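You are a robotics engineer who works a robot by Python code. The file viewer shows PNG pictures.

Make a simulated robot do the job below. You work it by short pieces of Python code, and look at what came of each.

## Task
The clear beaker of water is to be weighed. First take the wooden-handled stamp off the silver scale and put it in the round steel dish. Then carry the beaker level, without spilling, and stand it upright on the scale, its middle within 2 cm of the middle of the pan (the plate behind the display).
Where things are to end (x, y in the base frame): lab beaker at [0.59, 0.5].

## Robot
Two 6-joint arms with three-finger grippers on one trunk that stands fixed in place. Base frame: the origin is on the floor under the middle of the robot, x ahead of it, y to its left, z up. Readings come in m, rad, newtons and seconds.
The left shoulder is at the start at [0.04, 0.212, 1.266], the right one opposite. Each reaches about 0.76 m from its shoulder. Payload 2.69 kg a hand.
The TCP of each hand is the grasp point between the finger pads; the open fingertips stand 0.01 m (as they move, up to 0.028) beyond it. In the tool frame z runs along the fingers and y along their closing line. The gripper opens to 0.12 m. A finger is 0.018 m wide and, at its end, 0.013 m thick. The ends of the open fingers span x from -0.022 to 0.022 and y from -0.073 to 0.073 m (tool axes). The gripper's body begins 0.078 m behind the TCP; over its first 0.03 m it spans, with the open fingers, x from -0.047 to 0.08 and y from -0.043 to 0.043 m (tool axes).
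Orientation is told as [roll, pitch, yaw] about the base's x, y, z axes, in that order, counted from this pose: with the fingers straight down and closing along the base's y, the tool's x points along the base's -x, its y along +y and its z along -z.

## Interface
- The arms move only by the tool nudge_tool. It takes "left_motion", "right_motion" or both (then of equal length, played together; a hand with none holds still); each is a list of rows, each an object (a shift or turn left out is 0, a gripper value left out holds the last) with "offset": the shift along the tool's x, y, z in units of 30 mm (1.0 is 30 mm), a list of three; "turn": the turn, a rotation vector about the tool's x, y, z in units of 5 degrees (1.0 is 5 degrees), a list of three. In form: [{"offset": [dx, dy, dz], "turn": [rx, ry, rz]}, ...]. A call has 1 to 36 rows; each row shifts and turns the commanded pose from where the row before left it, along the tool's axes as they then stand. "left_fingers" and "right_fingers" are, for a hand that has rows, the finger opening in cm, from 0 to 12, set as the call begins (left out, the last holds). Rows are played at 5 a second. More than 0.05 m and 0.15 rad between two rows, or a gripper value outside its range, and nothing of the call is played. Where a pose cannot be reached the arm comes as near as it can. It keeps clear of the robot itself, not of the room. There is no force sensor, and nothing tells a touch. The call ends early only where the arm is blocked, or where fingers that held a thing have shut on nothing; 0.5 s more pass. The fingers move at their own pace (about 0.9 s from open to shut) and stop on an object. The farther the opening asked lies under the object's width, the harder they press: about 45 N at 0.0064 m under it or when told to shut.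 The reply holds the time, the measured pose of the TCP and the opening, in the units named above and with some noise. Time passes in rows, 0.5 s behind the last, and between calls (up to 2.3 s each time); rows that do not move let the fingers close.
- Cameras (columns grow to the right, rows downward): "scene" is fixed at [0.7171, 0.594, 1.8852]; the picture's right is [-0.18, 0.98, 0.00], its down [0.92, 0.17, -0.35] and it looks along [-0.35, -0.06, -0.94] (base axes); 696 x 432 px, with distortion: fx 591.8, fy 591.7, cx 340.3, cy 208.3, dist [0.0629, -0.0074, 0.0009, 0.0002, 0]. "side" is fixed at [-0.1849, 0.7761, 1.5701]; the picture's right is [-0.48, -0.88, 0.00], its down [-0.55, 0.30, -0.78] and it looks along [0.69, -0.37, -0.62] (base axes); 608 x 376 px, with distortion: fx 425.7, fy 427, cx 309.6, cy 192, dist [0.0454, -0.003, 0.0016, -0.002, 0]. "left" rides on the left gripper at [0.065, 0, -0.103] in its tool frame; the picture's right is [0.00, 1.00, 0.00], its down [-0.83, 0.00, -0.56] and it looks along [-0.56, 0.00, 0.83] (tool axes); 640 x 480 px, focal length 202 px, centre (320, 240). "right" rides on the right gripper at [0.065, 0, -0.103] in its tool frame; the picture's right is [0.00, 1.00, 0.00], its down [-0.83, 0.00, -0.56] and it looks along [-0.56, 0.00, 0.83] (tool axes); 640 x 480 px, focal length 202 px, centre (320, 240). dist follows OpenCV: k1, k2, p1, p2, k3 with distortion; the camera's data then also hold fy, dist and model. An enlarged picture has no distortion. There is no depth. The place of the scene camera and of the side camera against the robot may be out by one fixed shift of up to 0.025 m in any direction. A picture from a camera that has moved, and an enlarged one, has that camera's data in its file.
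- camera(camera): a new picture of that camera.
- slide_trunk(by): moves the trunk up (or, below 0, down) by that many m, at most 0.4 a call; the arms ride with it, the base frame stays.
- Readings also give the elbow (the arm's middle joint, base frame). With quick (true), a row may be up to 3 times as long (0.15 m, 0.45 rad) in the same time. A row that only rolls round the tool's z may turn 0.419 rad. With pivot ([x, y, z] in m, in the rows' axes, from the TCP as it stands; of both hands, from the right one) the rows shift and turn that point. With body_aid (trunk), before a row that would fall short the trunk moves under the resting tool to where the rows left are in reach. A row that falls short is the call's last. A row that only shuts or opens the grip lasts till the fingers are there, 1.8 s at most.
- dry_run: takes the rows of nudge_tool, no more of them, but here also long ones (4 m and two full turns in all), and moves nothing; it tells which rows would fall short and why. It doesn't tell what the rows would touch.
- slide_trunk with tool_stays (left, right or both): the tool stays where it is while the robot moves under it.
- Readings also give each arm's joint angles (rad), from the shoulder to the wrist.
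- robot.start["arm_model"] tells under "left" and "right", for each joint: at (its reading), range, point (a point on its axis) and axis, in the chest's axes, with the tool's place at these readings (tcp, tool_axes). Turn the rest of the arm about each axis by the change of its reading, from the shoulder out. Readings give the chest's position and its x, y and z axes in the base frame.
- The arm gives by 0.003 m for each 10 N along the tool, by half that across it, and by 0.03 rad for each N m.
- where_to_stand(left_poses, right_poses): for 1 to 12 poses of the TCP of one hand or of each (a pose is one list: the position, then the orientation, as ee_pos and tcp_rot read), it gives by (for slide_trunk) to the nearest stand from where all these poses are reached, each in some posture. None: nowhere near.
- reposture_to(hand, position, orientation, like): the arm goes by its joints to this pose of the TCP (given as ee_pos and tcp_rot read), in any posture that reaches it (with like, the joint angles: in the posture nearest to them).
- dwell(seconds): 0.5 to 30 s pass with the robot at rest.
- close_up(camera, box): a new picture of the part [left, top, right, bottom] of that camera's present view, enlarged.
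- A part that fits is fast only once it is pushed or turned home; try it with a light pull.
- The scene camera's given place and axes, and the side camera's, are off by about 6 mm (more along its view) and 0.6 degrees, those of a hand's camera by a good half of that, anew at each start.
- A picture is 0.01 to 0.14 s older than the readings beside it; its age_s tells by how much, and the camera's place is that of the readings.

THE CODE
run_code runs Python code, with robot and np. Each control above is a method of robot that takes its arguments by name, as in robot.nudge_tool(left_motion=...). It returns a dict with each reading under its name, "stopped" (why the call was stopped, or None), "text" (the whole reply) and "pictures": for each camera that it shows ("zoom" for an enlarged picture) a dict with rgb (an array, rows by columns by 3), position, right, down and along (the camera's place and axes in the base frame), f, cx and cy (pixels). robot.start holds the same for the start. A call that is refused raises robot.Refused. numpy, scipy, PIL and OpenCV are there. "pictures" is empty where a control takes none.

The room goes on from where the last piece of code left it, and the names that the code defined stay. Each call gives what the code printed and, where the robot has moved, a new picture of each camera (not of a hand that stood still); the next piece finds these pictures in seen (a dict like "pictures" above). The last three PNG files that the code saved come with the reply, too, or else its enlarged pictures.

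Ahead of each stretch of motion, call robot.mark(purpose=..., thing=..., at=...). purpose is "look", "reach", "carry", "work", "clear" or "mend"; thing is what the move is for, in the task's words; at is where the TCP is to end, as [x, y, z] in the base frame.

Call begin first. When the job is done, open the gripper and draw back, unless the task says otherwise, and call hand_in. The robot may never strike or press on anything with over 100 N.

Request:
begin()

```text
The code runs in /workdir/runs/start0.
time: 0.0
left_ee_pos: [0.3681, 0.3989, 1.1997]
left_tcp_rot: [0.0, 0.001, 0.0]
left_finger_gap: 0.1203
left_joint angles: [-0.298, 2.491, 0.0, 1.628, 2.478, -1.227, 0.037]
left_elbow: [0.1355, 0.3917, 1.4805]
right_ee_pos: [0.4898, 0.0027, 1.2437]
right_tcp_rot: [0.005, -0.004, 0.001]
right_finger_gap: 0.1201
right_joint angles: [1.923, -0.41, 0.0, 0.126, 0.155, -2.011, 0.456]
right_elbow: [0.284, -0.0928, 1.3812]
trunk travel left (down, up): [-0.393, 0.104]
chest position: [0.0, 0.0007, 1.2652]
chest axes: [[1.0, -0.0002, -0.0002], [0.0002, 1.0, -0.0002], [0.0002, 0.0002, 1.0]]
at 0 s; pictures: scene, right, left, side
```

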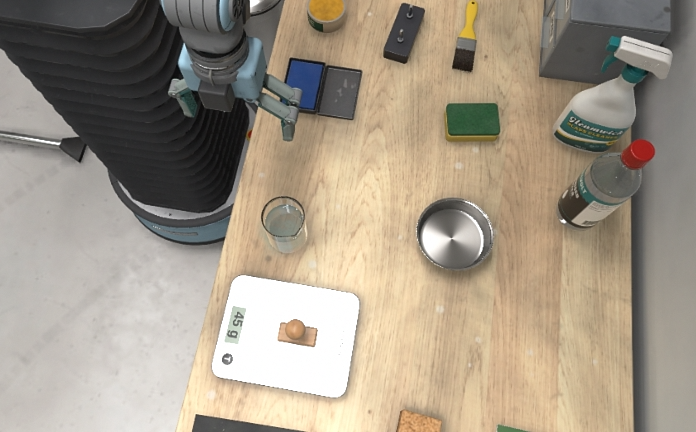

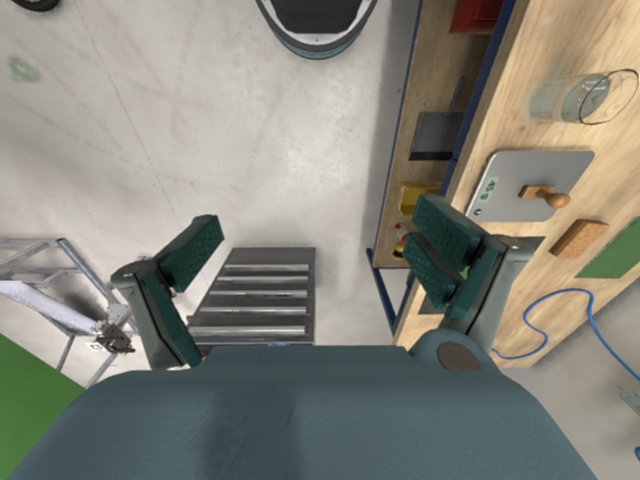

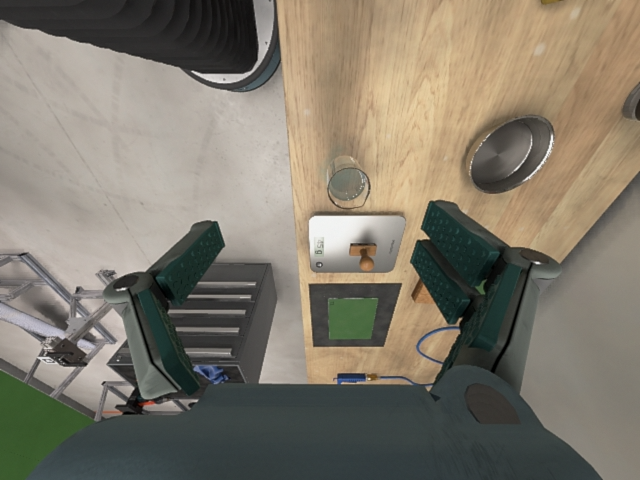

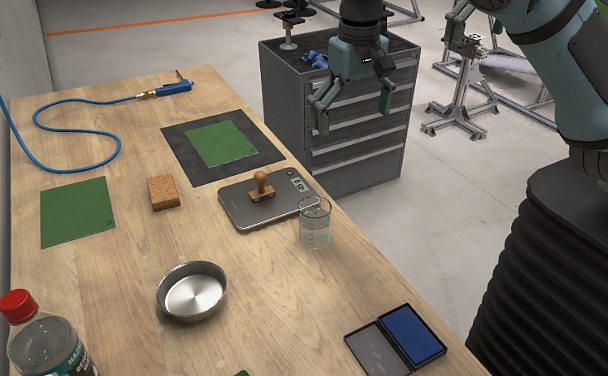

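```python
import json
s=robot.start
print(s.keys())
for k,v in s.items():
    if k not in('pictures','text'): print(k,v)
for c,p in s['pictures'].items():
    print(c,{k:(v if k!='rgb' else v.shape) for k,v in p.items()})
from PIL import Image
z1=robot.close_up(camera='scene',box=[200,180,380,410])
z2=robot.close_up(camera='side',box=[205,155,345,260])
for z in (z1,z2):
    print({k:(v if k!='rgb' else v.shape) for k,v in z['pictures']['zoom'].items()})
```

```text
dict_keys(['stopped', 'text', 'time', 'left_ee_pos', 'left_tcp_rot', 'left_finger_gap', 'left_joint angles', 'left_elbow', 'right_ee_pos', 'right_tcp_rot', 'right_finger_gap', 'right_joint angles', 'right_elbow', 'trunk travel left (down, up)', 'chest position', 'chest axes', 'pictures', 'arm_model'])
stopped None
time 0.0
left_ee_pos [0.3681, 0.3989, 1.1997]
left_tcp_rot [0.0, 0.001, 0.0]
left_finger_gap 0.1203
left_joint angles [-0.298, 2.491, 0.0, 1.628, 2.478, -1.227, 0.037]
left_elbow [0.1355, 0.3917, 1.4805]
right_ee_pos [0.4898, 0.0027, 1.2437]
right_tcp_rot [0.005, -0.004, 0.001]
right_finger_gap 0.1201
right_joint angles [1.923, -0.41, 0.0, 0.126, 0.155, -2.011, 0.456]
right_elbow [0.284, -0.0928, 1.3812]
trunk travel left (down, up) [-0.393, 0.104]
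chest position [0.0, 0.0007, 1.2652]
chest axes [[1.0, -0.0002, -0.0002], [0.0002, 1.0, -0.0002], [0.0002, 0.0002, 1.0]]
arm_model {'left': {'at': [-0.29845, 2.49111, 0.0, 1.62839, 2.47907, -1.22679, 0.037], 'range': [[-1.15192, 2.96706], [-0.40143, 2.56563], [0.0, 0.0], [0.03491, 2.51327], [-2.86234, 2.86234], [-2.00713, 2.00713], [-3.00197, 3.00197]], 'point': [[0.0398, 0.1471, 0.0001], [0.0398, 0.2118, 0.0002], [0.0603, 0.265, 0.0671], [0.1348, 0.3892, 0.215], [0.2147, 0.4033, 0.2098], [0.3675, 0.3977, 0.1551], [0.3675, 0.3977, 0.1001]], 'axis': [[0.0, -1.0, -0.0002], [0.9559, 0.0001, -0.2938], [0.0, 0.0, 0.0], [-0.1779, 0.7959, -0.5787], [-0.9408, 0.0347, 0.3371], [-0.0371, -0.9993, -0.0006], [-0.0002, -0.0006, 1.0]], 'slides': [False, False, False, False, False, False, False], 'tcp': [0.3676, 0.3978, -0.0653], 'tool_axes': [[-1.0, 0.0, -0.0002], [0.0, 1.0, 0.0006], [0.0002, 0.0006, -1.0]]}, 'right': {'at': [1.92353, -0.40998, 0.0, 0.12479, 0.15568, -2.00992, 0.45501], 'range': [[-1.15192, 2.96706], [-0.40143, 2.56563], [0.0, 0.0], [0.03491, 2.51327], [-2.86234, 2.86234], [-2.00713, 2.00713], [-3.00197, 3.00197]], 'point': [[0.0398, -0.1477, 0.0001], [0.0398, -0.2124, 0.0001], [0.1154, -0.1773, 0.0279], [0.2824, -0.0956, 0.119], [0.3569, -0.0639, 0.1273], [0.4886, 0.0003, 0.1974], [0.4889, 0.0006, 0.1424]], 'axis': [[0.0, -1.0, -0.0002], [0.3457, 0.0002, -0.9383], [0.0, 0.0, 0.0], [0.374, -0.9172, 0.1376], [0.8108, 0.3954, 0.4315], [0.4393, -0.8983, -0.0023], [0.0053, 0.0052, -1.0]], 'slides': [False, False, False, False, False, False, False], 'tcp': [0.4898, 0.0014, -0.023], 'tool_axes': [[-1.0, 0.0002, -0.0053], [0.0002, 1.0, 0.0052], [0.0053, 0.0052, -1.0]]}}
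scene {'position': array([0.7171, 0.594 , 1.8852]), 'right': array([-0.1799,  0.9837,  0.    ]), 'down': array([ 0.9206,  0.1683, -0.3524]), 'along': array([-0.3466, -0.0634, -0.9359]), 'f': 591.8, 'cx': 340.3, 'cy': 208.3, 'fy': 591.7, 'dist': array([ 0.0629, -0.0074,  0.0009,  0.0002,  0.    ]), 'model': 'radial', 'age_s': 0.091, 'rgb': (432, 696, 3)}
right {'position': array([4.2430e-01, 1.1000e-03, 1.3452e+00]), 'right': array([-0.0031,  1.    ,  0.005 ]), 'down': array([ 8.288e-01, -2.000e-04,  5.595e-01]), 'along': array([ 0.5596,  0.0058, -0.8288]), 'f': 202.5, 'cx': 320.0, 'cy': 240.0, 'age_s': 0.09, 'rgb': (480, 640, 3)}
left {'position': array([0.3051, 0.3992, 1.3024]), 'right': array([5.2e-03, 1.0e+00, 1.0e-04]), 'down': array([ 0.8316, -0.0045,  0.5554]), 'along': array([ 0.5554, -0.0028, -0.8316]), 'f': 202.5, 'cx': 320.0, 'cy': 240.0, 'age_s': 0.083, 'rgb': (480, 640, 3)}
side {'position': array([-0.1849,  0.7761,  1.5701]), 'right': array([-0.4775, -0.8786,  0.    ]), 'down': array([-0.5457,  0.2965, -0.7838]), 'along': array([ 0.6887, -0.3742, -0.621 ]), 'f': 425.7, 'cx': 309.6, 'cy': 192.0, 'fy': 427.0, 'dist': array([ 0.0454, -0.003 ,  0.0016, -0.002 ,  0.    ]), 'model': 'radial', 'age_s': 0.069, 'rgb': (376, 608, 3)}
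{'position': array([0.7171, 0.594 , 1.8852]), 'right': array([-0.1799,  0.9837,  0.    ]), 'down': array([ 0.9206,  0.1683, -0.3524]), 'along': array([-0.3466, -0.0634, -0.9359]), 'f': 1125.2, 'cx': 443.1, 'cy': 53.8, 'age_s': 0.091, 'rgb': (434, 696, 3)}
{'position': array([-0.1849,  0.7761,  1.5701]), 'right': array([-0.4775, -0.8786,  0.    ]), 'down': array([-0.5457,  0.2965, -0.7838]), 'along': array([ 0.6887, -0.3742, -0.621 ]), 'f': 1537.7, 'cx': 428.0, 'cy': 133.2, 'age_s': 0.069, 'rgb': (378, 608, 3)}
at 0 s; pictures: 002_zoom.png, 003_zoom.png
```

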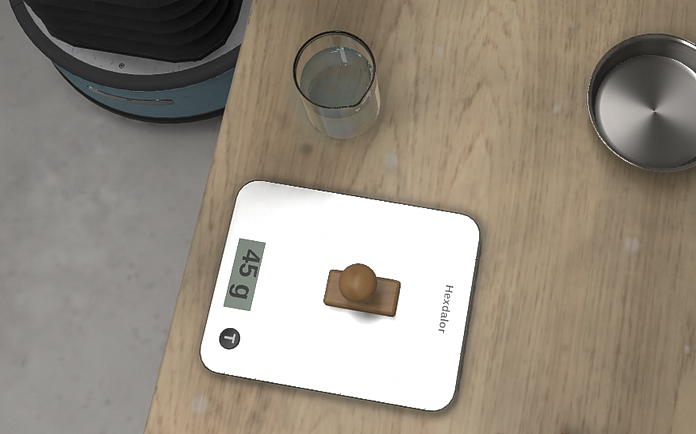

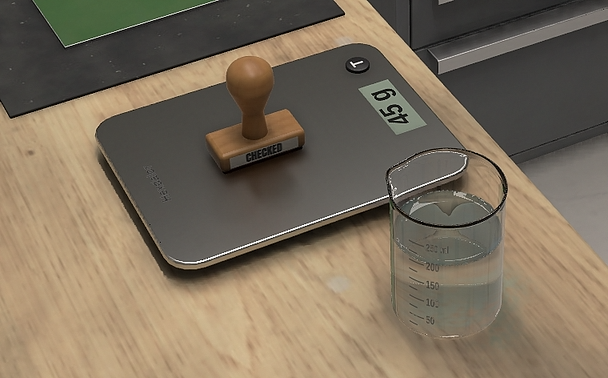

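```python
Z={}
def zoom(name,cam,box):
    p=robot.close_up(camera=cam,box=box)['pictures']['zoom']; Z[name]=p
    Image.fromarray(p['rgb']).save(name+'.png'); print(name,p['f'],p['cx'],p['cy'],p['rgb'].shape); return p
Z['sc0']=z1['pictures']['zoom'];Z['sd0']=z2['pictures']['zoom']
zoom('l0','left',[295,185,425,283])
zoom('l1','left',[305,145,395,213])
zoom('r0','right',[460,140,600,245])
```

```text
l0 992.1 124.1 269.4 (480, 640, 3)
l1 1429.8 108.2 670.6 (480, 640, 3)
r0 925.9 -640.0 457.1 (480, 640, 3)
at 0 s; pictures: l0.png, l1.png, r0.png
```

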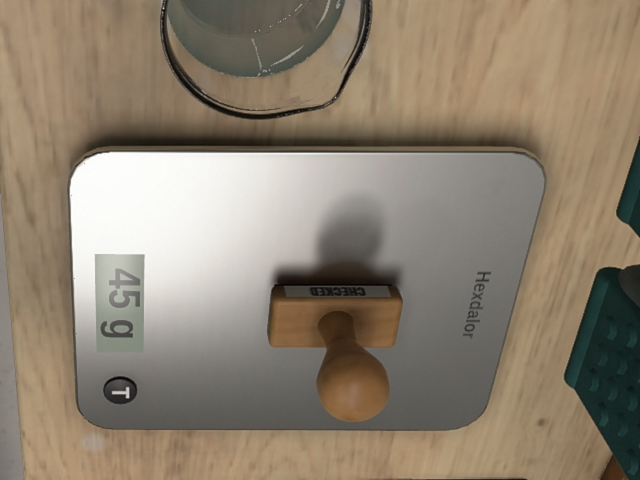

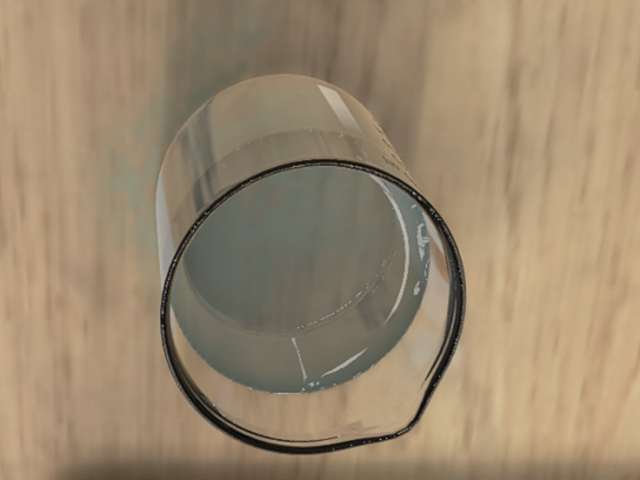

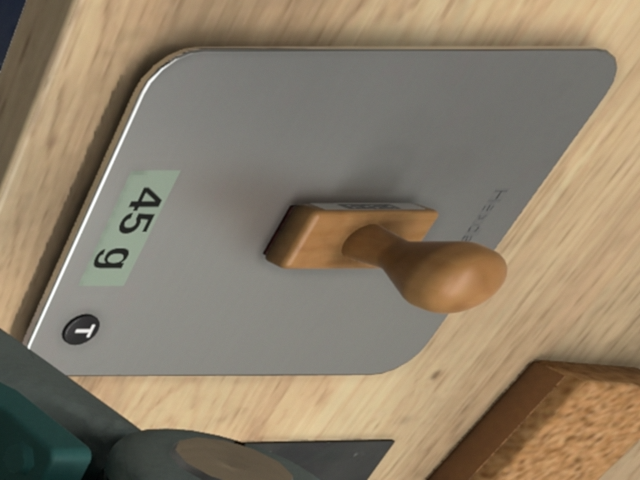

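```python
import cv2
def ray(p,u,v):
    x=(u-p['cx'])/p['f']; y=(v-p['cy'])/p.get('fy',p['f'])
    if 'dist' in p:
        K=np.array([[p['f'],0,p['cx']],[0,p['fy'],p['cy']],[0,0,1]])
        x,y=cv2.undistortPoints(np.array([[[u,v]]],float),K,np.array(p['dist']))[0,0]
    d=np.array(p['along'])+x*np.array(p['right'])+y*np.array(p['down'])
    return np.array(p['position']),d/np.linalg.norm(d)
def proj(p,P):
    d=np.array(P,float)-p['position']; z=d@p['along']; x=d@p['right']/z; y=d@p['down']/z
    if 'dist' in p:
        k1,k2,p1,p2,k3=p['dist'];r2=x*x+y*y;s=1+k1*r2+k2*r2*r2
        x,y=x*s+2*p1*x*y+p2*(r2+2*x*x),y*s+p1*(r2+2*y*y)+2*p2*x*y
    return np.array([p['cx']+p['f']*x,p['cy']+p.get('fy',p['f'])*y]).T
def tri(obs):
    A=np.zeros((3,3));b=np.zeros(3)
    for p,u,v in obs:
        o,d=ray(p,u,v);M=np.eye(3)-np.outer(d,d);A+=M;b+=M@o
    P=np.linalg.solve(A,b)
    res=[]
    for p,u,v in obs:
        o,d=ray(p,u,v);e=(P-o)-d*((P-o)@d);res.append(np.round(e*1000,1))
    return np.round(P,4),res
def onz(p,u,v,z):
    o,d=ray(p,u,v);return o+d*(z-o[2])/d[2]
feat={'T':dict(sc0=(229.5,338.5),sd0=(357.5,64.5),l0=(120,390.5),r0=(81,329.5)),
'knob':dict(sc0=(358,281.5),sd0=(250,79),l0=(353,387),r0=(463,276)),
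'd1':dict(sc0=(238.5,238),sd0=(425.5,124.5),l0=(95,254),r0=(130,171)),
'd2':dict(sc0=(266,242),sd0=(396,134.5),l0=(145,254.5),r0=(180,170.5)),
'd3':dict(sc0=(251,310.5),sd0=(359,88),l0=(143,352),r0=(123,286)),
'd4':dict(sc0=(223,306),sd0=(388,79.5),l0=(97,351.5),r0=(80,285.5)),
}
for n,f in feat.items():
    print(n,tri([(Z[k],*v) for k,v in f.items()]))
    print('   hands',tri([(Z[k],*v) for k,v in f.items() if k in('l0','r0')]))
    print('   fixed',tri([(Z[k],*v) for k,v in f.items() if k not in('l0','r0')]))
zoom('r1','right',[520,50,640,140])
zoom('l2','left',[445,105,575,203])
zoom('sd1','side',[135,245,245,330])
```

```text
T (array([0.6425, 0.3906, 0.9066]), [array([ 1.4, -5.1,  0.9]), array([-0.3,  5.4, -3.6]), array([-1.8, -4.7, -1.5]), array([0.7, 4.4, 4.2])])
   hands (array([0.6484, 0.394 , 0.8973]), [array([-2.9, -1.2, -2.5]), array([2.9, 1.2, 2.5])])
   fixed (array([0.6401, 0.3919, 0.9124]), [array([-1.4, -4.9,  1.1]), array([ 1.4,  4.9, -1.1])])
knob (array([0.5858, 0.4946, 0.9687]), [array([ 2.2, -5. ,  0.2]), array([-0.1,  4.2, -2.2]), array([-2.4, -2.9, -2.9]), array([0.3, 3.7, 4.9])])
   hands (array([0.5904, 0.4979, 0.9624]), [array([-3.1, -1.3, -3. ]), array([3.1, 1.3, 3. ])])
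   fixed (array([0.5831, 0.4959, 0.9732]), [array([-1.1, -4.1,  0.6]), array([ 1.1,  4.1, -0.6])])
d1 (array([0.5585, 0.3785, 0.9051]), [array([ 2.4, -3.6,  0.4]), array([-0.3,  4.5, -3. ]), array([-2.3, -5.5, -1.3]), array([0.2, 4.6, 3.9])])
   hands (array([0.564 , 0.3825, 0.8944]), [array([-3.1, -1.2, -2. ]), array([3.1, 1.2, 2. ])])
   fixed (array([0.5558, 0.3797, 0.9107]), [array([-1.1, -3.5,  0.9]), array([ 1.1,  3.5, -0.9])])
d2 (array([0.5579, 0.4025, 0.9057]), [array([ 2.6, -4.3,  0.4]), array([-0.1,  4.8, -2.9]), array([-2.5, -5.3, -1.8]), array([0. , 4.8, 4.3])])
   hands (array([0.5638, 0.4067, 0.8949]), [array([-3.3, -1.3, -2.2]), array([3.3, 1.3, 2.2])])
   fixed (array([0.5549, 0.4038, 0.9114]), [array([-1.2, -4. ,  1. ]), array([ 1.2,  4. , -1. ])])
d3 (array([0.6172, 0.4023, 0.9061]), [array([ 2.1, -5.6,  0.8]), array([-0.1,  5.7, -3.5]), array([-1.9, -4.8, -1.6]), array([-0.1,  4.8,  4.2])])
   hands (array([0.6238, 0.4062, 0.8959]), [array([-2.9, -1.2, -2.3]), array([2.9, 1.2, 2.3])])
   fixed (array([0.6141, 0.404 , 0.9122]), [array([-1.5, -5.1,  1.1]), array([ 1.5,  5.1, -1.1])])
d4 (array([0.6171, 0.3788, 0.906 ]), [array([ 1.4, -4.6,  0.8]), array([ 0.1,  5.4, -3.2]), array([-1.9, -5. , -1.3]), array([0.3, 4.1, 3.6])])
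   hands (array([0.6229, 0.3824, 0.8967]), [array([-2.8, -1.1, -2.1]), array([2.8, 1.1, 2.1])])
   fixed (array([0.6147, 0.3798, 0.911 ]), [array([-1.4, -4.6,  1.1]), array([ 1.4,  4.6, -1.1])])
r1 1080.3 -1066.7 1013.3 (480, 640, 3)
l2 992.1 -610.6 661.2 (480, 640, 3)
sd1 1906.6 833.9 -233.9 (378, 608, 3)
at 0 s; pictures: r1.png, l2.png, sd1.png
```

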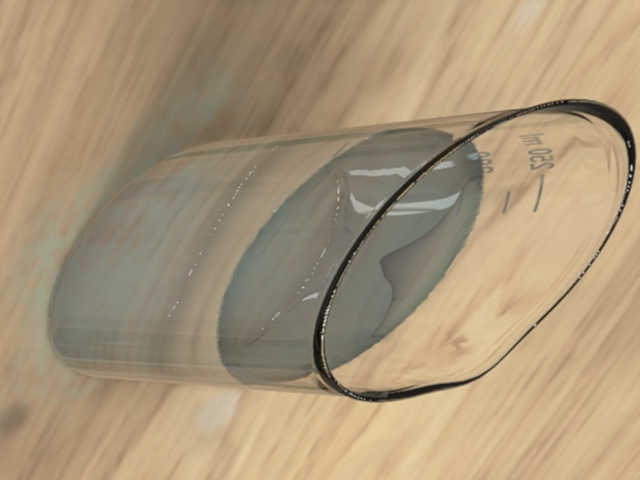

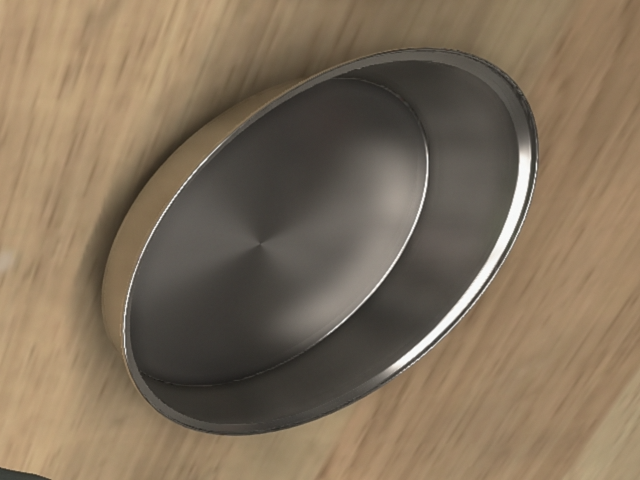

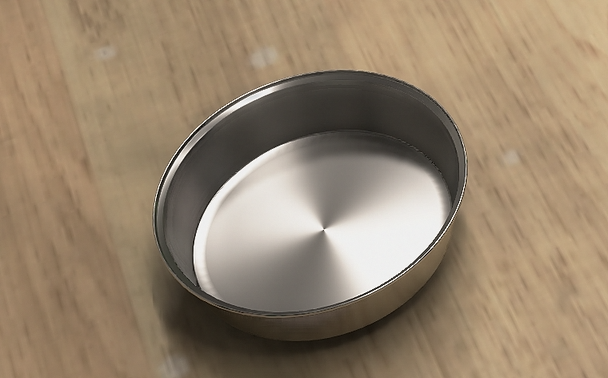

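```python
zoom('scg','scene',[150,10,330,150])
zoom('sdg','side',[280,0,430,145])
zoom('sc1','scene',[400,190,520,280])
```

```text
scg 1846.2 658.8 615.0 (434, 696, 3)
sdg 1121.1 184.5 500.7 (378, 608, 3)
sc1 2859.8 -227.8 88.3 (434, 696, 3)
at 0 s; pictures: scg.png, sdg.png, sc1.png
```

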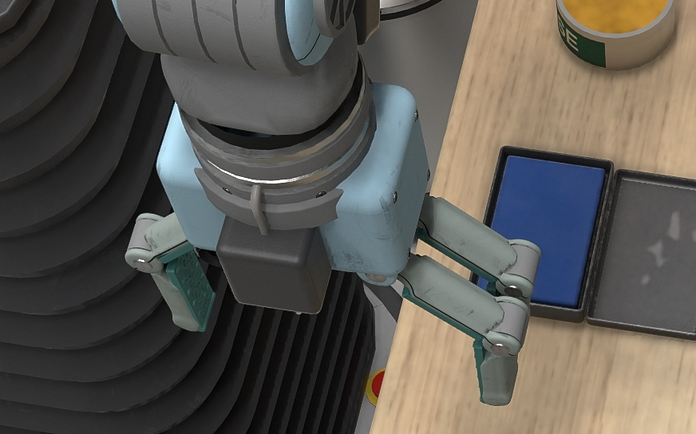

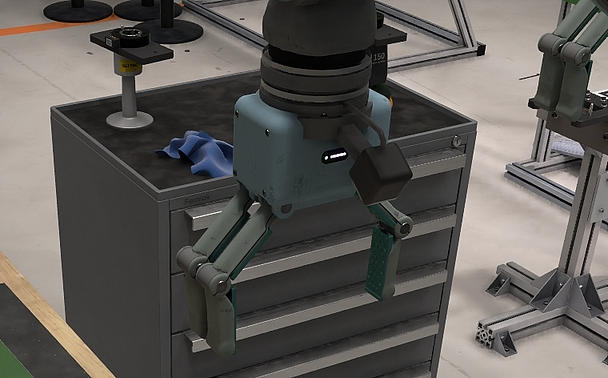

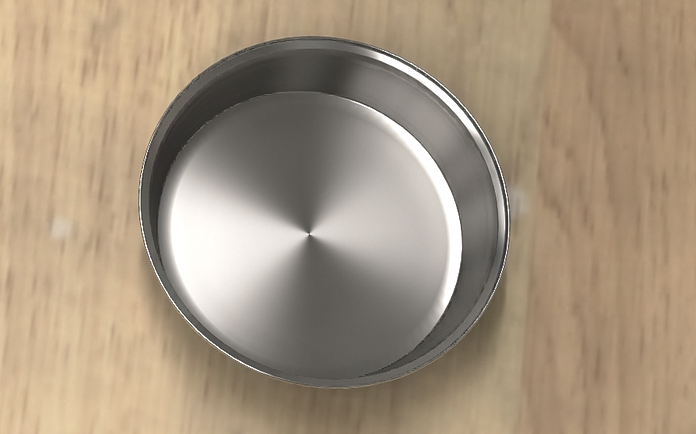

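```python
zoom('scb','scene',[230,188,346,260])
zoom('sdb','side',[265,190,366,253])
zoom('sds','side',[212,157,313,220])
```

```text
scb 3557.1 661.7 123.0 (434, 696, 3)
sdb 2563.2 268.3 12.1 (378, 608, 3)
sds 2560.2 586.1 209.7 (378, 608, 3)
at 0 s; pictures: scb.png, sdb.png, sds.png
```

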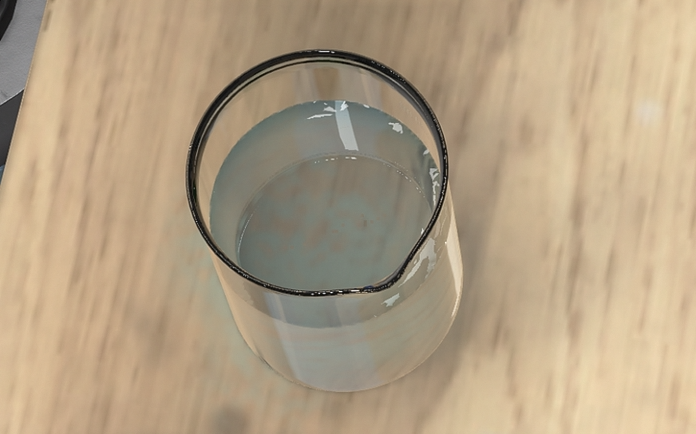

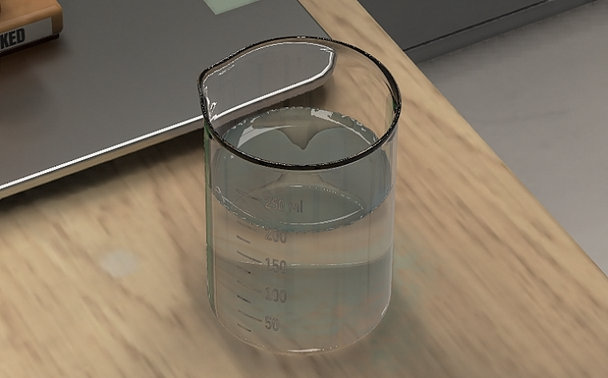

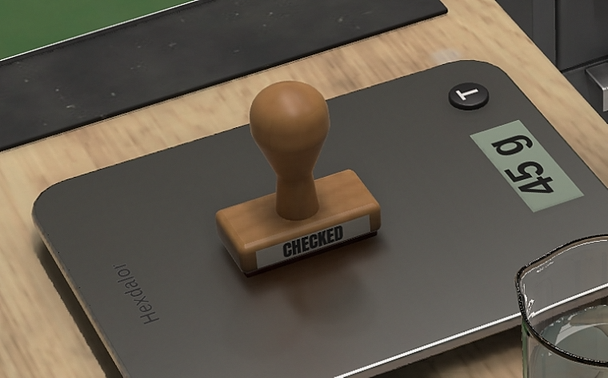

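```python
from scipy.optimize import least_squares
from scipy.spatial.transform import Rotation as Rot
R0=np.diag([-1.,1,-1])
def Rof(rpy): return Rot.from_euler('xyz',rpy).as_matrix()@R0
def rpyof(R): return Rot.from_matrix(R@R0.T).as_euler('xyz')
def camof(n): return 'scene' if n.startswith('sc') else 'side' if n.startswith('sd') else 'left' if n[0]=='l' else 'right'
CAMS=['scene','side','left','right']
def corr(n,x,p=None):
    p=dict(Z[n] if p is None else p);i=CAMS.index(camof(n));e=x[6*i:6*i+6]
    C=np.array([p['right'],p['down'],p['along']]).T
    pos=p['position']+C@e[:3]+(x[24:27] if i<2 else 0)
    C=C@Rot.from_rotvec(e[3:]).as_matrix()
    p.update(position=pos,right=C[:,0],down=C[:,1],along=C[:,2]);return p
feat['knob']=dict(sc0=(358,281.5),sds=(289.5,119),l0=(353,386),r0=(459,276))
feat['dishc']=dict(sc1=(309,233.5),sd1=(324,229),l2=(260,244))
feat['spout']=dict(scb=(386,285),sdb=(203,76),l1=(410,430),r1=(478,378))
circ={'rim':dict(scb=[(190,175),(205,122),(250,73),(320,52),(385,69),(430,115),(446,165),(205,236),(250,278)],
 sdb=[(300,38),(360,52),(392,80),(399,105),(385,140),(340,164),(300,168),(250,159)],
 l1=[(165,320),(180,250),(230,194),(320,162),(400,185),(450,245),(463,300),(190,397),(250,441)],
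 r1=[(319,340),(337,275),(400,190),(480,128),(570,102),(620,118),(633,150),(340,392)]),
 'dish':dict(sc1=[(139,205),(312,36),(510,220),(338,388),(180,92),(450,86),(465,333),(195,328)],
 sd1=[(153,218),(335,69),(468,165),(280,317)],l2=[(122,330),(420,48),(538,160),(228,436)])}
onpan=['d1','d2','d3','d4']
def BA(verbose=True):
    names=list(feat);cn=list(circ)
    x0=np.concatenate([np.zeros(27)]+[tri([(Z[k],*v) for k,v in feat[n].items()])[0] for n in names]+[c0[n] for n in cn])
    def f(x):
        r=[];cache={}
        def C(k):
            if k not in cache: cache[k]=corr(k,x)
            return cache[k]
        for i in range(4):
            s=1 if i<2 else .55
            r+=list(x[6*i:6*i+3]/(np.array([.003,.003,.005])*s))+list(x[6*i+3:6*i+6]/(.006*s))
        r+=list(x[24:27]/.011)
        for j,n in enumerate(names):
            P=x[27+3*j:30+3*j]
            for k,v in feat[n].items():
                p=C(k);dist=np.linalg.norm(P-p['position'])
                r+=list((proj(p,P)-v)/p['f']*dist/(.0012 if n in('knob','spout') else .0005))
        zs=[x[27+3*names.index(n)+2] for n in onpan];r+=list((np.array(zs)-np.mean(zs))/.0002)
        for j,n in enumerate(cn):
            c=x[27+3*len(names)+4*j:][:4]
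            for k,vs in circ[n].items():
                for v in vs:
                    r.append((np.linalg.norm(onz(C(k),*v,c[2])[:2]-c[:2])-c[3])/.0007)
        return np.array(r)
    S=least_squares(f,x0,x_scale=.003);x=S.x
    sd=np.sqrt(np.diag(np.linalg.inv(S.jac.T@S.jac)))
    out={}
    print('cost',S.cost,len(S.fun));print(np.round(x[:24].reshape(4,6)*1000,1),np.round(x[24:27]*1000,1))
    for j,n in enumerate(names): out[n]=x[27+3*j:30+3*j];print(n,out[n].round(4),sd[27+3*j:30+3*j].round(4))
    for j,n in enumerate(cn): out[n]=x[27+3*len(names)+4*j:][:4];print(n,out[n].round(4),sd[27+3*len(names)+4*j:][:4].round(4))
    return x[:27],out
c0={'rim':[.43,.44,.98,.036],'dish':[.38,.72,.92,.068]}
X,G=BA()
zp=G['d1'][2]
p=corr('l0',X)
for n,uv in dict(near=(300,153),far=(300,429),left=(71,280),right=(519,290)).items(): print(n,onz(p,*uv,zp).round(4))
print('knob dia',79/2560.2*((G['knob']-Z['sds']['position'])@Z['sds']['along']))
```

```text
cost 26.11829983682046 143
[[-1.3  0.8  0.5 -1.5  1.3  6.6]
 [-0.8  0.3 -2.5 -8.6 -4.8 -0.8]
 [-1.4 -2.2  0.9  0.7 -1.  -6. ]
 [ 1.4  2.1 -1.2 -0.3 -0.4  6.2]] [ 7.1  0.7 -2.4]
T [0.6487 0.394  0.8988] [0.0024 0.0018 0.0031]
knob [0.5918 0.4987 0.9613] [0.0022 0.0021 0.0029]
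d1 [0.5636 0.3818 0.898 ] [0.0021 0.0017 0.0031]
d2 [0.5632 0.406  0.8981] [0.0021 0.0018 0.0031]
d3 [0.6233 0.4058 0.8981] [0.0023 0.0018 0.0031]
d4 [0.623  0.3823 0.8982] [0.0023 0.0018 0.0031]
dishc [0.382  0.7295 0.8943] [0.002  0.0029 0.003 ]
spout [0.4496 0.4694 0.9753] [0.0019 0.0019 0.0027]
rim [0.4206 0.4443 0.9744 0.0349] [0.0018 0.0018 0.0026 0.0002]
dish [0.382  0.7295 0.9242 0.0653] [0.002  0.0028 0.0028 0.0004]
near [0.5088 0.4755 0.898 ]
far [0.6766 0.4919 0.898 ]
left [0.5785 0.3699 0.898 ]
right [0.584  0.5908 0.898 ]
knob dia 0.03137481129196049
at 0 s; pictures: none, as the robot has not moved
```

```python
print('spot',tri([(corr('scb',X),650,110),(corr('sdb',X),118,264),(corr('r1',X),215,410)]))
print('spot2',tri([(corr('sc1',X),61,228),(corr('sd1',X),510,158)]))
print('spot3',tri([(corr('sc0',X),631,245),(corr('sd1',X),262,57)]))
def circle(img,p,c,r,col):
    a=np.linspace(0,2*np.pi,60);P=np.c_[c[0]+r*np.cos(a),c[1]+r*np.sin(a),np.full(60,c[2])]
    for q in proj(p,P): cv2.circle(img,(int(round(q[0])),int(round(q[1]))),1,col,-1)
ims=[]
for n in('sdb','scb','r1'):
    p=corr(n,X);im=p['rgb'].copy();c=G['rim']
    circle(im,p,c,c[3],(255,0,0));circle(im,p,[c[0],c[1],.882],.033,(0,0,255));circle(im,p,[c[0],c[1],.944],.032,(0,255,0));ims.append(cv2.resize(im,(640,440)))
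Image.fromarray(np.hstack(ims)).save('o1.png')
ims=[]
for n in('sd1','sc1','l2'):
    p=corr(n,X);im=p['rgb'].copy();c=G['dish']
    circle(im,p,c,c[3],(255,0,0));circle(im,p,[c[0],c[1],.882],.057,(0,0,255));circle(im,p,[c[0],c[1],.8943],.056,(0,255,0));ims.append(cv2.resize(im,(640,440)))
Image.fromarray(np.hstack(ims)).save('o2.png')
```

```text
spot (array([0.4222, 0.5082, 0.9144]), [array([ 50.9, -18.6, -17.6]), array([-7.6, -6.1, -4.7]), array([-43.3,  24.7,  22.3])])
spot2 (array([0.3915, 0.6417, 0.8811]), [array([ 0.1,  0.4, -0. ]), array([-0.1, -0.4,  0. ])])
spot3 (array([0.5065, 0.7248, 0.8815]), [array([0.1, 0.6, 0.1]), array([-0.1, -0.6, -0.1])])
at 0 s; pictures: o1.png, o2.png
```

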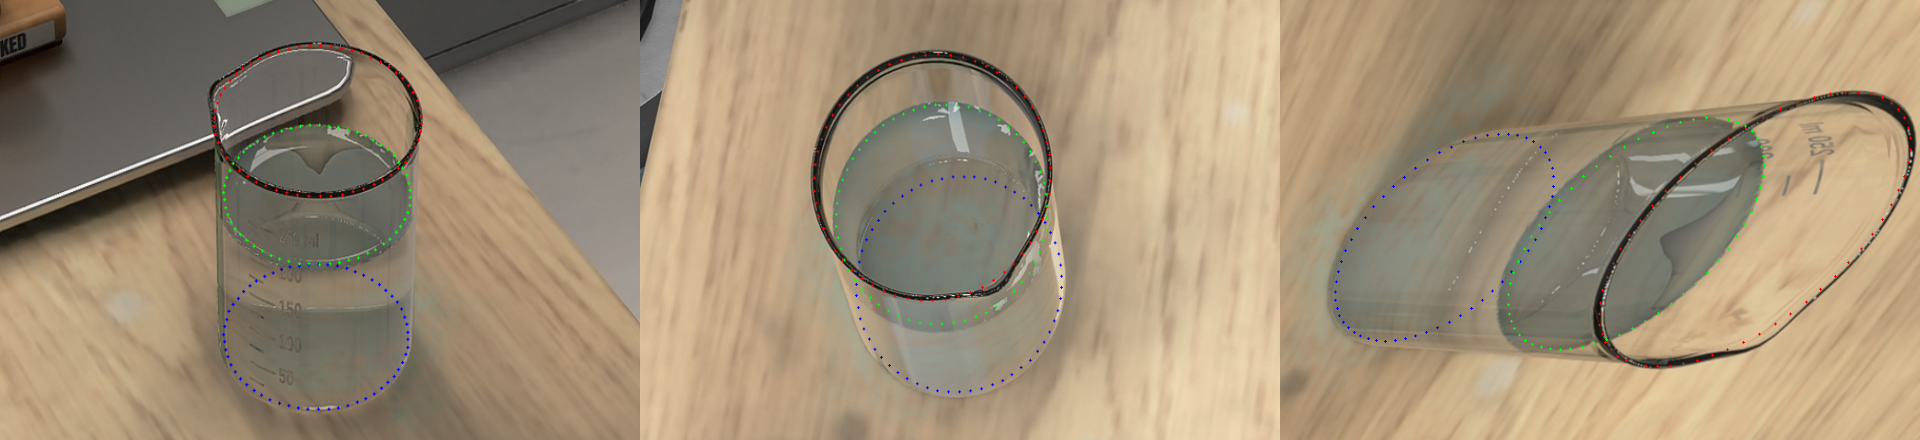

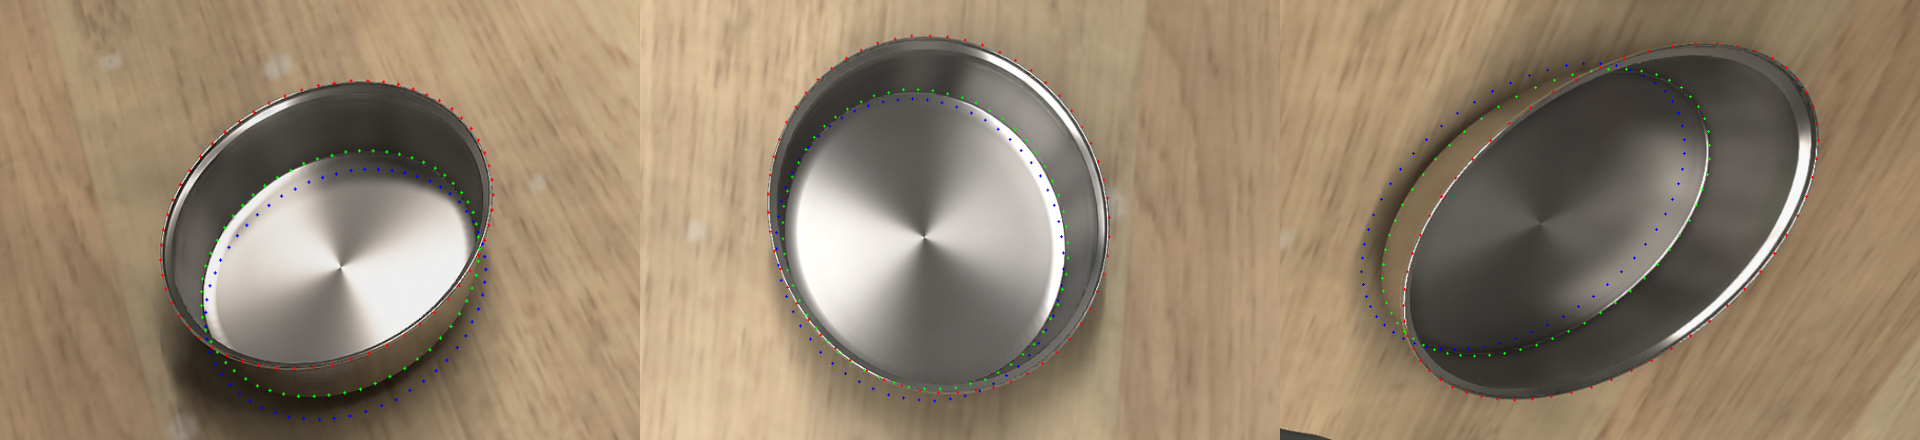

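```python
AM=robot.start['arm_model']['left']
def FK(q,chest):
    R=np.eye(3);t=np.zeros(3);pts=[]
    for i in range(7):
        a=np.array(AM['axis'][i]);p=np.array(AM['point'][i])
        pts.append(R@p+t+chest)
        if np.linalg.norm(a)<.5: continue
        Ri=Rot.from_rotvec(a/np.linalg.norm(a)*(q[i]-AM['at'][i])).as_matrix()
        t=t+R@(p-Ri@p);R=R@Ri
    return R@np.array(AM['tcp'])+t+chest,R@np.array(AM['tool_axes']).T,np.array(pts)
idx=[0,1,3,4,5,6];rg=np.array(AM['range'])[idx]
def IK(P,R,q0,cz=1.2652):
    ch=np.array([0,.0007,cz])
    def full(x): q=np.zeros(7);q[idx]=x;return q
    def f(x):
        p,r,_=FK(full(x),ch);return np.r_[p-P,.2*Rot.from_matrix(r@R.T).as_rotvec()]
    S=least_squares(f,np.clip(np.array(q0)[idx],rg[:,0]+1e-4,rg[:,1]-1e-4),bounds=(rg[:,0],rg[:,1]))
    return full(S.x),np.linalg.norm(S.fun),FK(full(S.x),ch)[2]
def ori(yaw,tilt,roll=0):
    return Rot.from_euler('z',yaw,degrees=True).as_matrix()@Rot.from_euler('y',-tilt,degrees=True).as_matrix()@R0@Rot.from_euler('z',roll,degrees=True).as_matrix()
q0=np.array(robot.start['left_joint angles'])
K=G['knob'];Dc=np.array([.382,.7295,.958]);B=np.array([.4206,.4443,.945]);Tg=np.array([.591,.5,.962])
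for cz in(1.2652,1.2,1.12):
  print('cz',cz)
  for n,P,R in [('stamp30',K,ori(27,30)),('stamp35',K,ori(27,35)),('stamp35y45',K,ori(45,35)),('stamp35y0',K,ori(0,35)),('dish35',Dc,ori(56,35)),('beak40',B,ori(30,40)),('beak50',B,ori(30,50)),('tg40',Tg,ori(30,40)),('tg50',Tg,ori(30,50))]:
    q,e,pts=IK(P,R,q0,cz);print(n,q.round(2),round(e,4),pts[3].round(3),pts[5].round(3))
```

```text
cz 1.2652
stamp30 [-1.15  2.55  0.    1.22  2.28 -0.16  0.67] 0.0544 [0.274 0.375 1.339] [0.443 0.434 1.179]
stamp35 [-1.15  2.55  0.    1.27  1.65 -0.11  1.29] 0.0508 [0.273 0.376 1.339] [0.437 0.431 1.172]
stamp35y45 [-1.15  2.57  0.    1.27  1.54 -0.2   1.67] 0.0597 [0.276 0.372 1.34 ] [0.439 0.425 1.172]
stamp35y0 [-1.15  2.45  0.    1.21  0.61  0.17  1.87] 0.055 [0.258 0.399 1.332] [0.422 0.469 1.171]
dish35 [-1.15  2.01  0.    1.01  1.99 -0.24  0.82] 0.0159 [0.164 0.478 1.29 ] [0.299 0.614 1.145]
beak40 [-1.07  2.33  0.    1.99  0.2  -0.75  2.6 ] 0.0 [0.23  0.425 1.339] [0.298 0.373 1.114]
beak50 [-0.12  0.77  0.    2.04  0.13 -1.21  0.9 ] 0.0 [0.043 0.417 1.054] [0.274 0.36  1.087]
tg40 [-1.15  2.55  0.    1.31  0.9  -0.16  2.08] 0.0491 [0.274 0.376 1.339] [0.431 0.425 1.165]
tg50 [-1.15  2.45  0.    1.35  2.86  0.23 -0.01] 0.0596 [0.258 0.399 1.332] [0.406 0.449 1.149]
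cz 1.2
stamp30 [-1.15  2.57  0.    1.02  2.81 -0.36  0.14] 0.0207 [0.276 0.372 1.275] [0.466 0.453 1.153]
stamp35 [-1.15  2.57  0.    1.07  2.68 -0.25  0.27] 0.0139 [0.276 0.372 1.275] [0.462 0.448 1.143]
stamp35y45 [-1.14  2.57  0.    1.11  2.29 -0.27  0.9 ] 0.0376 [0.275 0.372 1.278] [0.459 0.443 1.141]
stamp35y0 [-1.11  2.54  0.    1.14  2.86 -0.21 -0.32] 0.04 [0.268 0.379 1.283] [0.452 0.45  1.145]
dish35 [-0.95  1.99  0.    0.97  2.04 -0.46  0.64] 0.0 [0.153 0.48  1.248] [0.311 0.625 1.139]
beak40 [-0.75  2.18  0.    2.1   0.5  -0.76  2.16] 0.0 [0.174 0.453 1.304] [0.298 0.373 1.114]
beak50 [-0.86  2.18  0.    2.18  0.19 -0.99  2.42] 0.0 [0.184 0.453 1.289] [0.274 0.36  1.087]
tg40 [-1.15  2.57  0.    1.14  2.13 -0.14  0.85] 0.0119 [0.276 0.372 1.275] [0.455 0.44  1.13 ]
tg50 [-1.15  2.57  0.    1.29  0.43 -0.26  2.54] 0.0074 [0.276 0.372 1.275] [0.437 0.423 1.105]
cz 1.12
stamp30 [-1.02  2.57  0.    0.93  2.82 -0.58  0.1 ] 0.0167 [0.264 0.372 1.225] [0.473 0.462 1.148]
stamp35 [-0.98  2.57  0.    1.05  2.65 -0.44  0.25] 0.0105 [0.26  0.372 1.233] [0.467 0.45  1.139]
stamp35y45 [-0.94  2.57  0.    1.14  2.31 -0.42  0.83] 0.0352 [0.255 0.372 1.242] [0.46  0.44  1.137]
stamp35y0 [-0.93  2.5   0.    1.11  2.86 -0.41 -0.39] 0.0295 [0.245 0.387 1.24 ] [0.45  0.464 1.141]
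dish35 [-0.6   1.96  0.    1.    1.84 -0.72  0.63] 0.0 [0.125 0.484 1.196] [0.311 0.625 1.139]
beak40 [-0.38  2.08  0.    2.16  0.9  -0.87  1.7 ] 0.0 [0.118 0.469 1.242] [0.298 0.373 1.114]
beak50 [-0.41  1.98  0.    2.27  0.55 -1.03  1.89] 0.0 [0.112 0.482 1.215] [0.274 0.36  1.087]
tg40 [-0.95  2.57  0.    1.17  2.28 -0.32  0.65] 0.0085 [0.256 0.372 1.241] [0.459 0.437 1.129]
tg50 [-0.93  2.57  0.    1.34  1.11 -0.27  1.81] 0.0011 [0.254 0.372 1.244] [0.444 0.417 1.104]
at 0 s; pictures: none, as the robot has not moved
```

```python
rng=np.random.default_rng(0)
def allIK(P,R,cz):
    sols=[]
    for a,b in((-.6,2.3),(.5,.6)):
        for w in((0,-.8,0),(2.4,-.8,0),(-2.4,-.8,0),(0,.8,0),(1,-.8,2),(-1,.8,-2)):
            q,e,pts=IK(P,R,[a,b,0,1.2,*w],cz)
            if e<1e-3 and not any(np.abs(q-s[0]).max()<.05 for s in sols): sols.append((q,pts[3]))
    return sols
for cz in(1.2652,1.15):
  print('cz',cz)
  for n,P,R in [('stamp35',K,ori(27,35)),('stamp35y45',K,ori(45,38)),('stamp35y10',K,ori(10,35,-40)),('dish35',Dc,ori(56,35)),('beak45',B,ori(30,45)),('beak60',B,ori(30,60)),('tg45',Tg,ori(30,45)),('tg60',Tg,ori(30,60))]:
    for q,el in allIK(P,R,cz): print(n,q.round(2),el.round(3))
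```

```text
cz 1.2652
stamp35 [ 0.88  0.5   0.    0.82  0.23 -1.15  0.14] [0.256 0.353 1.124]
stamp35y45 [ 0.9   0.41  0.    0.81 -0.07 -1.17  0.54] [0.267 0.329 1.12 ]
stamp35y10 [ 0.91  0.57  0.    0.72  0.5  -1.11  0.43] [0.252 0.37  1.136]
stamp35y10 [ 0.91  0.57  0.    0.72 -2.65  1.11 -2.72] [0.252 0.37  1.136]
dish35 [ 0.47  1.05  0.    0.83  0.66 -1.03  0.41] [0.13  0.467 1.148]
dish35 [ 0.47  1.05  0.    0.83 -2.49  1.03 -2.73] [0.13  0.467 1.148]
beak45 [-1.12  2.34  0.    2.02  0.09 -0.89  2.7 ] [0.236 0.422 1.329]
beak45 [-0.06  0.8   0.    2.02  0.25 -1.29  0.86] [0.055 0.422 1.06 ]
beak60 [-0.21  0.7   0.    2.03 -0.13 -1.03  1.  ] [0.021 0.401 1.04 ]
tg45 [ 0.71  0.5   0.    1.05  0.16 -1.05  0.31] [0.228 0.353 1.088]
tg60 [ 0.52  0.49  0.    1.19 -0.   -0.78  0.5 ] [0.192 0.351 1.055]
cz 1.15
stamp35 [ 1.05  0.54  0.    0.99  0.21 -1.47  0.13] [0.272 0.362 1.049]
stamp35y45 [ 1.05  0.44  0.    1.   -0.07 -1.48  0.45] [0.284 0.337 1.043]
stamp35y10 [-1.11  2.53  0.    0.91 -0.01  0.49 -2.9 ] [0.267 0.38  1.233]
stamp35y10 [ 1.07  0.61  0.    0.91  0.45 -1.44  0.49] [0.263 0.38  1.058]
stamp35y10 [ 1.07  0.61  0.    0.91 -2.69  1.44 -2.65] [0.263 0.38  1.058]
dish35 [-0.71  1.96  0.    1.    1.87 -0.63  0.66] [0.132 0.484 1.216]
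dish35 [-0.71  1.96  0.    1.   -1.27  0.63 -2.48] [0.132 0.484 1.216]
dish35 [ 0.62  1.18  0.    1.    0.68 -1.34  0.41] [0.126 0.484 1.077]
beak45 [-0.53  2.06  0.    2.2   0.58 -0.91  1.97] [0.134 0.471 1.255]
beak45 [-0.53  2.06  0.    2.2  -2.57  0.91 -1.18] [0.134 0.471 1.255]
beak45 [ 0.14  1.08  0.    2.2   0.55 -1.56  0.98] [0.086 0.471 1.017]
beak45 [ 0.14  1.08  0.    2.2  -2.59  1.56 -2.16] [0.086 0.471 1.017]
beak60 [-0.73  2.06  0.    2.3   0.1  -1.19  2.31] [0.152 0.471 1.234]
beak60 [-0.1   1.08  0.    2.3   0.17 -1.36  1.16] [0.053 0.471 1.011]
tg45 [ 0.87  0.55  0.    1.23  0.19 -1.38  0.27] [0.248 0.367 1.011]
tg60 [-1.05  2.56  0.    1.44  0.31 -0.5   2.63] [0.266 0.372 1.249]
tg60 [-1.05  2.56  0.    1.44 -2.84  0.5  -0.51] [0.266 0.372 1.249]
tg60 [ 0.65  0.58  0.    1.44  0.11 -1.14  0.42] [0.21  0.372 0.971]
at 0 s; pictures: none, as the robot has not moved
```

```python
ch=np.array(robot.start['chest position'])
def box(x,y,z,n=5): return np.array(np.meshgrid(np.linspace(*x,n),np.linspace(*y,n),np.linspace(*z,n))).reshape(3,-1).T
HAND=np.vstack([box((-.047,.04),(-.045,.045),(-.23,-.078),7),box((.04,.095),(-.02,.02),(-.14,-.088))])
def clr(P,R,c=G['rim']):
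    W=HAND@R.T+P;dr=np.maximum(np.linalg.norm(W[:,:2]-c[:2],axis=1)-.04,0);dz=np.maximum(W[:,2]-c[2],0)
    return np.hypot(dr,dz).min().round(3),W[:,2].min().round(3)
for yaw,tilt,roll in[(27,30,0),(27,35,0),(27,30,27),(27,30,-30),(27,30,45),(27,30,-45),(27,33,45),(27,33,60),(27,35,90),(27,35,-90)]:
    R=ori(yaw,tilt,roll);q,e,pts=IK(K,R,[.9,.5,0,.8,.2,-1.1,.1]);print(yaw,tilt,roll,q.round(2),round(e,4),clr(K,R),R[:,1].round(2))
Rs=ori(27,30);Pp=K-Rs[:,2]*.12
q1,e,_=IK(Pp,Rs,[.9,.5,0,.8,.2,-1.1,.1]);print(Pp,q1.round(2))
for s in np.linspace(0,1,11):
    p,r,pts=FK(q0+(q1-q0)*s,ch);print(p.round(3),r[:,2].round(2),pts[3].round(2),clr(p,r))
```

```text
27 30 0 [ 1.02  0.49  0.    0.61  0.21 -1.16  0.08] 0.0 (np.float64(0.02), np.float64(0.99)) [-0.45  0.89  0.  ]
27 35 0 [ 0.88  0.5   0.    0.82  0.23 -1.15  0.14] 0.0 (np.float64(0.011), np.float64(0.979)) [-0.45  0.89  0.  ]
27 30 27 [ 1.02  0.49  0.    0.61  0.21 -1.16 -0.39] 0.0 (np.float64(0.02), np.float64(0.991)) [-0.05  0.97  0.23]
27 30 -30 [ 1.02  0.49  0.    0.61  0.21 -1.16  0.61] 0.0 (np.float64(0.043), np.float64(0.991)) [-0.78  0.58 -0.25]
27 30 45 [ 1.02  0.49  0.    0.61  0.21 -1.16 -0.7 ] 0.0 (np.float64(0.035), np.float64(0.997)) [0.22 0.91 0.35]
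27 30 -45 [ 1.02  0.49  0.    0.61  0.21 -1.16  0.87] 0.0 (np.float64(0.056), np.float64(0.997)) [-0.87  0.35 -0.35]
27 33 45 [ 0.93  0.5   0.    0.75  0.23 -1.16 -0.67] 0.0 (np.float64(0.03), np.float64(0.991)) [0.21 0.9  0.39]
27 33 60 [ 0.93  0.5   0.    0.75  0.23 -1.16 -0.93] 0.0 (np.float64(0.051), np.float64(0.995)) [0.42 0.78 0.47]
27 35 90 [ 0.88  0.5   0.    0.82  0.23 -1.15 -1.43] 0.0 (np.float64(0.061), np.float64(0.999)) [0.73 0.37 0.57]
27 35 -90 [ 0.88  0.5   0.    0.82  0.23 -1.15  1.71] 0.0 (np.float64(0.061), np.float64(0.999)) [-0.73 -0.37 -0.57]
[0.53833908 0.47144495 1.06523026] [ 0.86  0.59  0.    1.35  0.33 -1.73  0.25]
[0.368 0.399 1.2  ] [ 0.  0. -1.] [0.13 0.39 1.48] (np.float64(0.304), np.float64(1.278))
[0.361 0.453 1.204] [ 0.09  0.03 -1.  ] [0.1  0.43 1.45] (np.float64(0.308), np.float64(1.276))
[0.355 0.501 1.196] [ 0.18  0.06 -0.98] [0.08 0.46 1.41] (np.float64(0.298), np.float64(1.263))
[0.354 0.54  1.178] [ 0.25  0.09 -0.96] [0.06 0.49 1.37] (np.float64(0.28), np.float64(1.238))
[0.359 0.569 1.154] [ 0.3   0.12 -0.95] [0.06 0.5  1.32] (np.float64(0.254), np.float64(1.205))
[0.372 0.585 1.125] [ 0.35  0.15 -0.93] [0.07 0.51 1.27] (np.float64(0.223), np.float64(1.17))
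[0.394 0.588 1.097] [ 0.38  0.17 -0.91] [0.09 0.5  1.22] (np.float64(0.188), np.float64(1.137))
[0.424 0.578 1.073] [ 0.4   0.18 -0.9 ] [0.12 0.48 1.18] (np.float64(0.155), np.float64(1.109))
[0.461 0.554 1.058] [ 0.42  0.2  -0.89] [0.16 0.45 1.15] (np.float64(0.123), np.float64(1.092))
[0.5   0.518 1.055] [ 0.43  0.21 -0.88] [0.2  0.42 1.13] (np.float64(0.112), np.float64(1.086))
[0.538 0.471 1.065] [ 0.45  0.23 -0.87] [0.24 0.38 1.13] (np.float64(0.12), np.float64(1.094))
at 0 s; pictures: none, as the robot has not moved
```

```python
Rs=ori(52,35)
for P in (K-Rs[:,2]*.008,K-Rs[:,2]*.115,K+[0,0,.06],Dc+[0,0,.06],Dc):
    q,e,_=IK(P,Rs,[.9,.5,0,.8,.2,-1.1,.1]);print(P.round(3),q.round(2),round(e,4),clr(P,Rs))
Pp=K-Rs[:,2]*.115
q1,e,_=IK(Pp,Rs,[.9,.5,0,.8,.2,-1.1,.1])
m=min(FK(q0+(q1-q0)*s,ch)[0][2] for s in np.linspace(0,1,21));print('lowest',m)
assert e<1e-3 and m>1.035
def show(r): print({k:v for k,v in r.items() if k.startswith('left') or k in('stopped','time','chest position')})
robot.mark(purpose='reach',thing='wooden-handled stamp',at=(K-Rs[:,2]*.008).round(4).tolist())
last=robot.reposture_to(hand='left',position=Pp.tolist(),orientation=rpyof(Rs).tolist(),like=q1.tolist())
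show(last);print(last['text'])
```

```text
[0.589 0.495 0.968] [ 0.99  0.38  0.    0.7  -0.15 -1.22  0.65] 0.0 (np.float64(0.044), np.float64(0.985))
[0.551 0.447 1.056] [ 0.88  0.36  0.    1.32 -0.14 -1.75  0.62] 0.0 (np.float64(0.112), np.float64(1.073))
[0.592 0.499 1.021] [ 1.06  0.4   0.    0.78 -0.15 -1.36  0.6 ] 0.0 (np.float64(0.078), np.float64(1.039))
[0.382 0.73  1.018] [ 0.46  1.17  0.    0.95  0.78 -1.16  0.37] 0.0 (np.float64(0.171), np.float64(1.036))
[0.382 0.73  0.958] [ 0.44  1.07  0.    0.82  0.73 -1.01  0.32] 0.0 (np.float64(0.156), np.float64(0.976))
lowest 1.0259880739246894
Traceback (most recent call last):
  File "code11", line 8, in <module>
    assert e<1e-3 and m>1.035
           ^^^^^^^^^^^^^^^^^^
AssertionError
at 0 s; pictures: none, as the robot has not moved
```

```python
Pp=K-Rs[:,2]*.115+[0,0,.025]
q1,e,_=IK(Pp,Rs,[.9,.5,0,.8,.2,-1.1,.1]);print(q1.round(2))
path=np.array([FK(q0+(q1-q0)*s,ch)[0] for s in np.linspace(0,1,11)]);print(path.round(3))
assert e<1e-3 and path[:,2].min()>1.035
def show(r): print({k:v for k,v in r.items() if k.startswith('left') or k in('stopped','time','chest position')})
robot.mark(purpose='reach',thing='wooden-handled stamp',at=(K-Rs[:,2]*.008).round(4).tolist())
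last=robot.reposture_to(hand='left',position=Pp.tolist(),orientation=rpyof(Rs).tolist(),like=q1.tolist())
print(Pp,rpyof(Rs));print(last['text'])
```

```text
[ 0.94  0.36  0.    1.33 -0.15 -1.8   0.59]
[[0.368 0.399 1.2  ]
 [0.36  0.463 1.201]
 [0.353 0.52  1.189]
 [0.352 0.565 1.166]
 [0.359 0.595 1.135]
 [0.376 0.61  1.102]
 [0.403 0.608 1.072]
 [0.438 0.588 1.051]
 [0.478 0.554 1.043]
 [0.517 0.505 1.053]
 [0.551 0.447 1.081]]
[0.55118965 0.44670617 1.0805097 ] [-1.11022302e-16 -6.10865238e-01  9.07571211e-01]
time: 3.3
left_ee_pos: [0.5519, 0.4461, 1.0807]
left_tcp_rot: [0.002, -0.609, 0.909]
left_finger_gap: 0.1203
left_joint angles: [0.939, 0.365, 0.0, 1.326, -0.154, -1.803, 0.592]
left_elbow: [0.2772, 0.3128, 1.1245]
right_ee_pos: [0.49, 0.0032, 1.2434]
right_tcp_rot: [0.004, -0.004, 0.001]
right_finger_gap: 0.1201
right_joint angles: [1.908, -0.41, 0.0, 0.155, 0.15, -2.026, 0.457]
right_elbow: [0.2851, -0.0948, 1.3816]
trunk travel left (down, up): [-0.393, 0.104]
chest position: [0.0, 0.0008, 1.2652]
chest axes: [[1.0, 0.0, -0.0002], [0.0, 1.0, -0.0003], [0.0002, 0.0003, 1.0]]
at 3 s; pictures: scene, left, side
```

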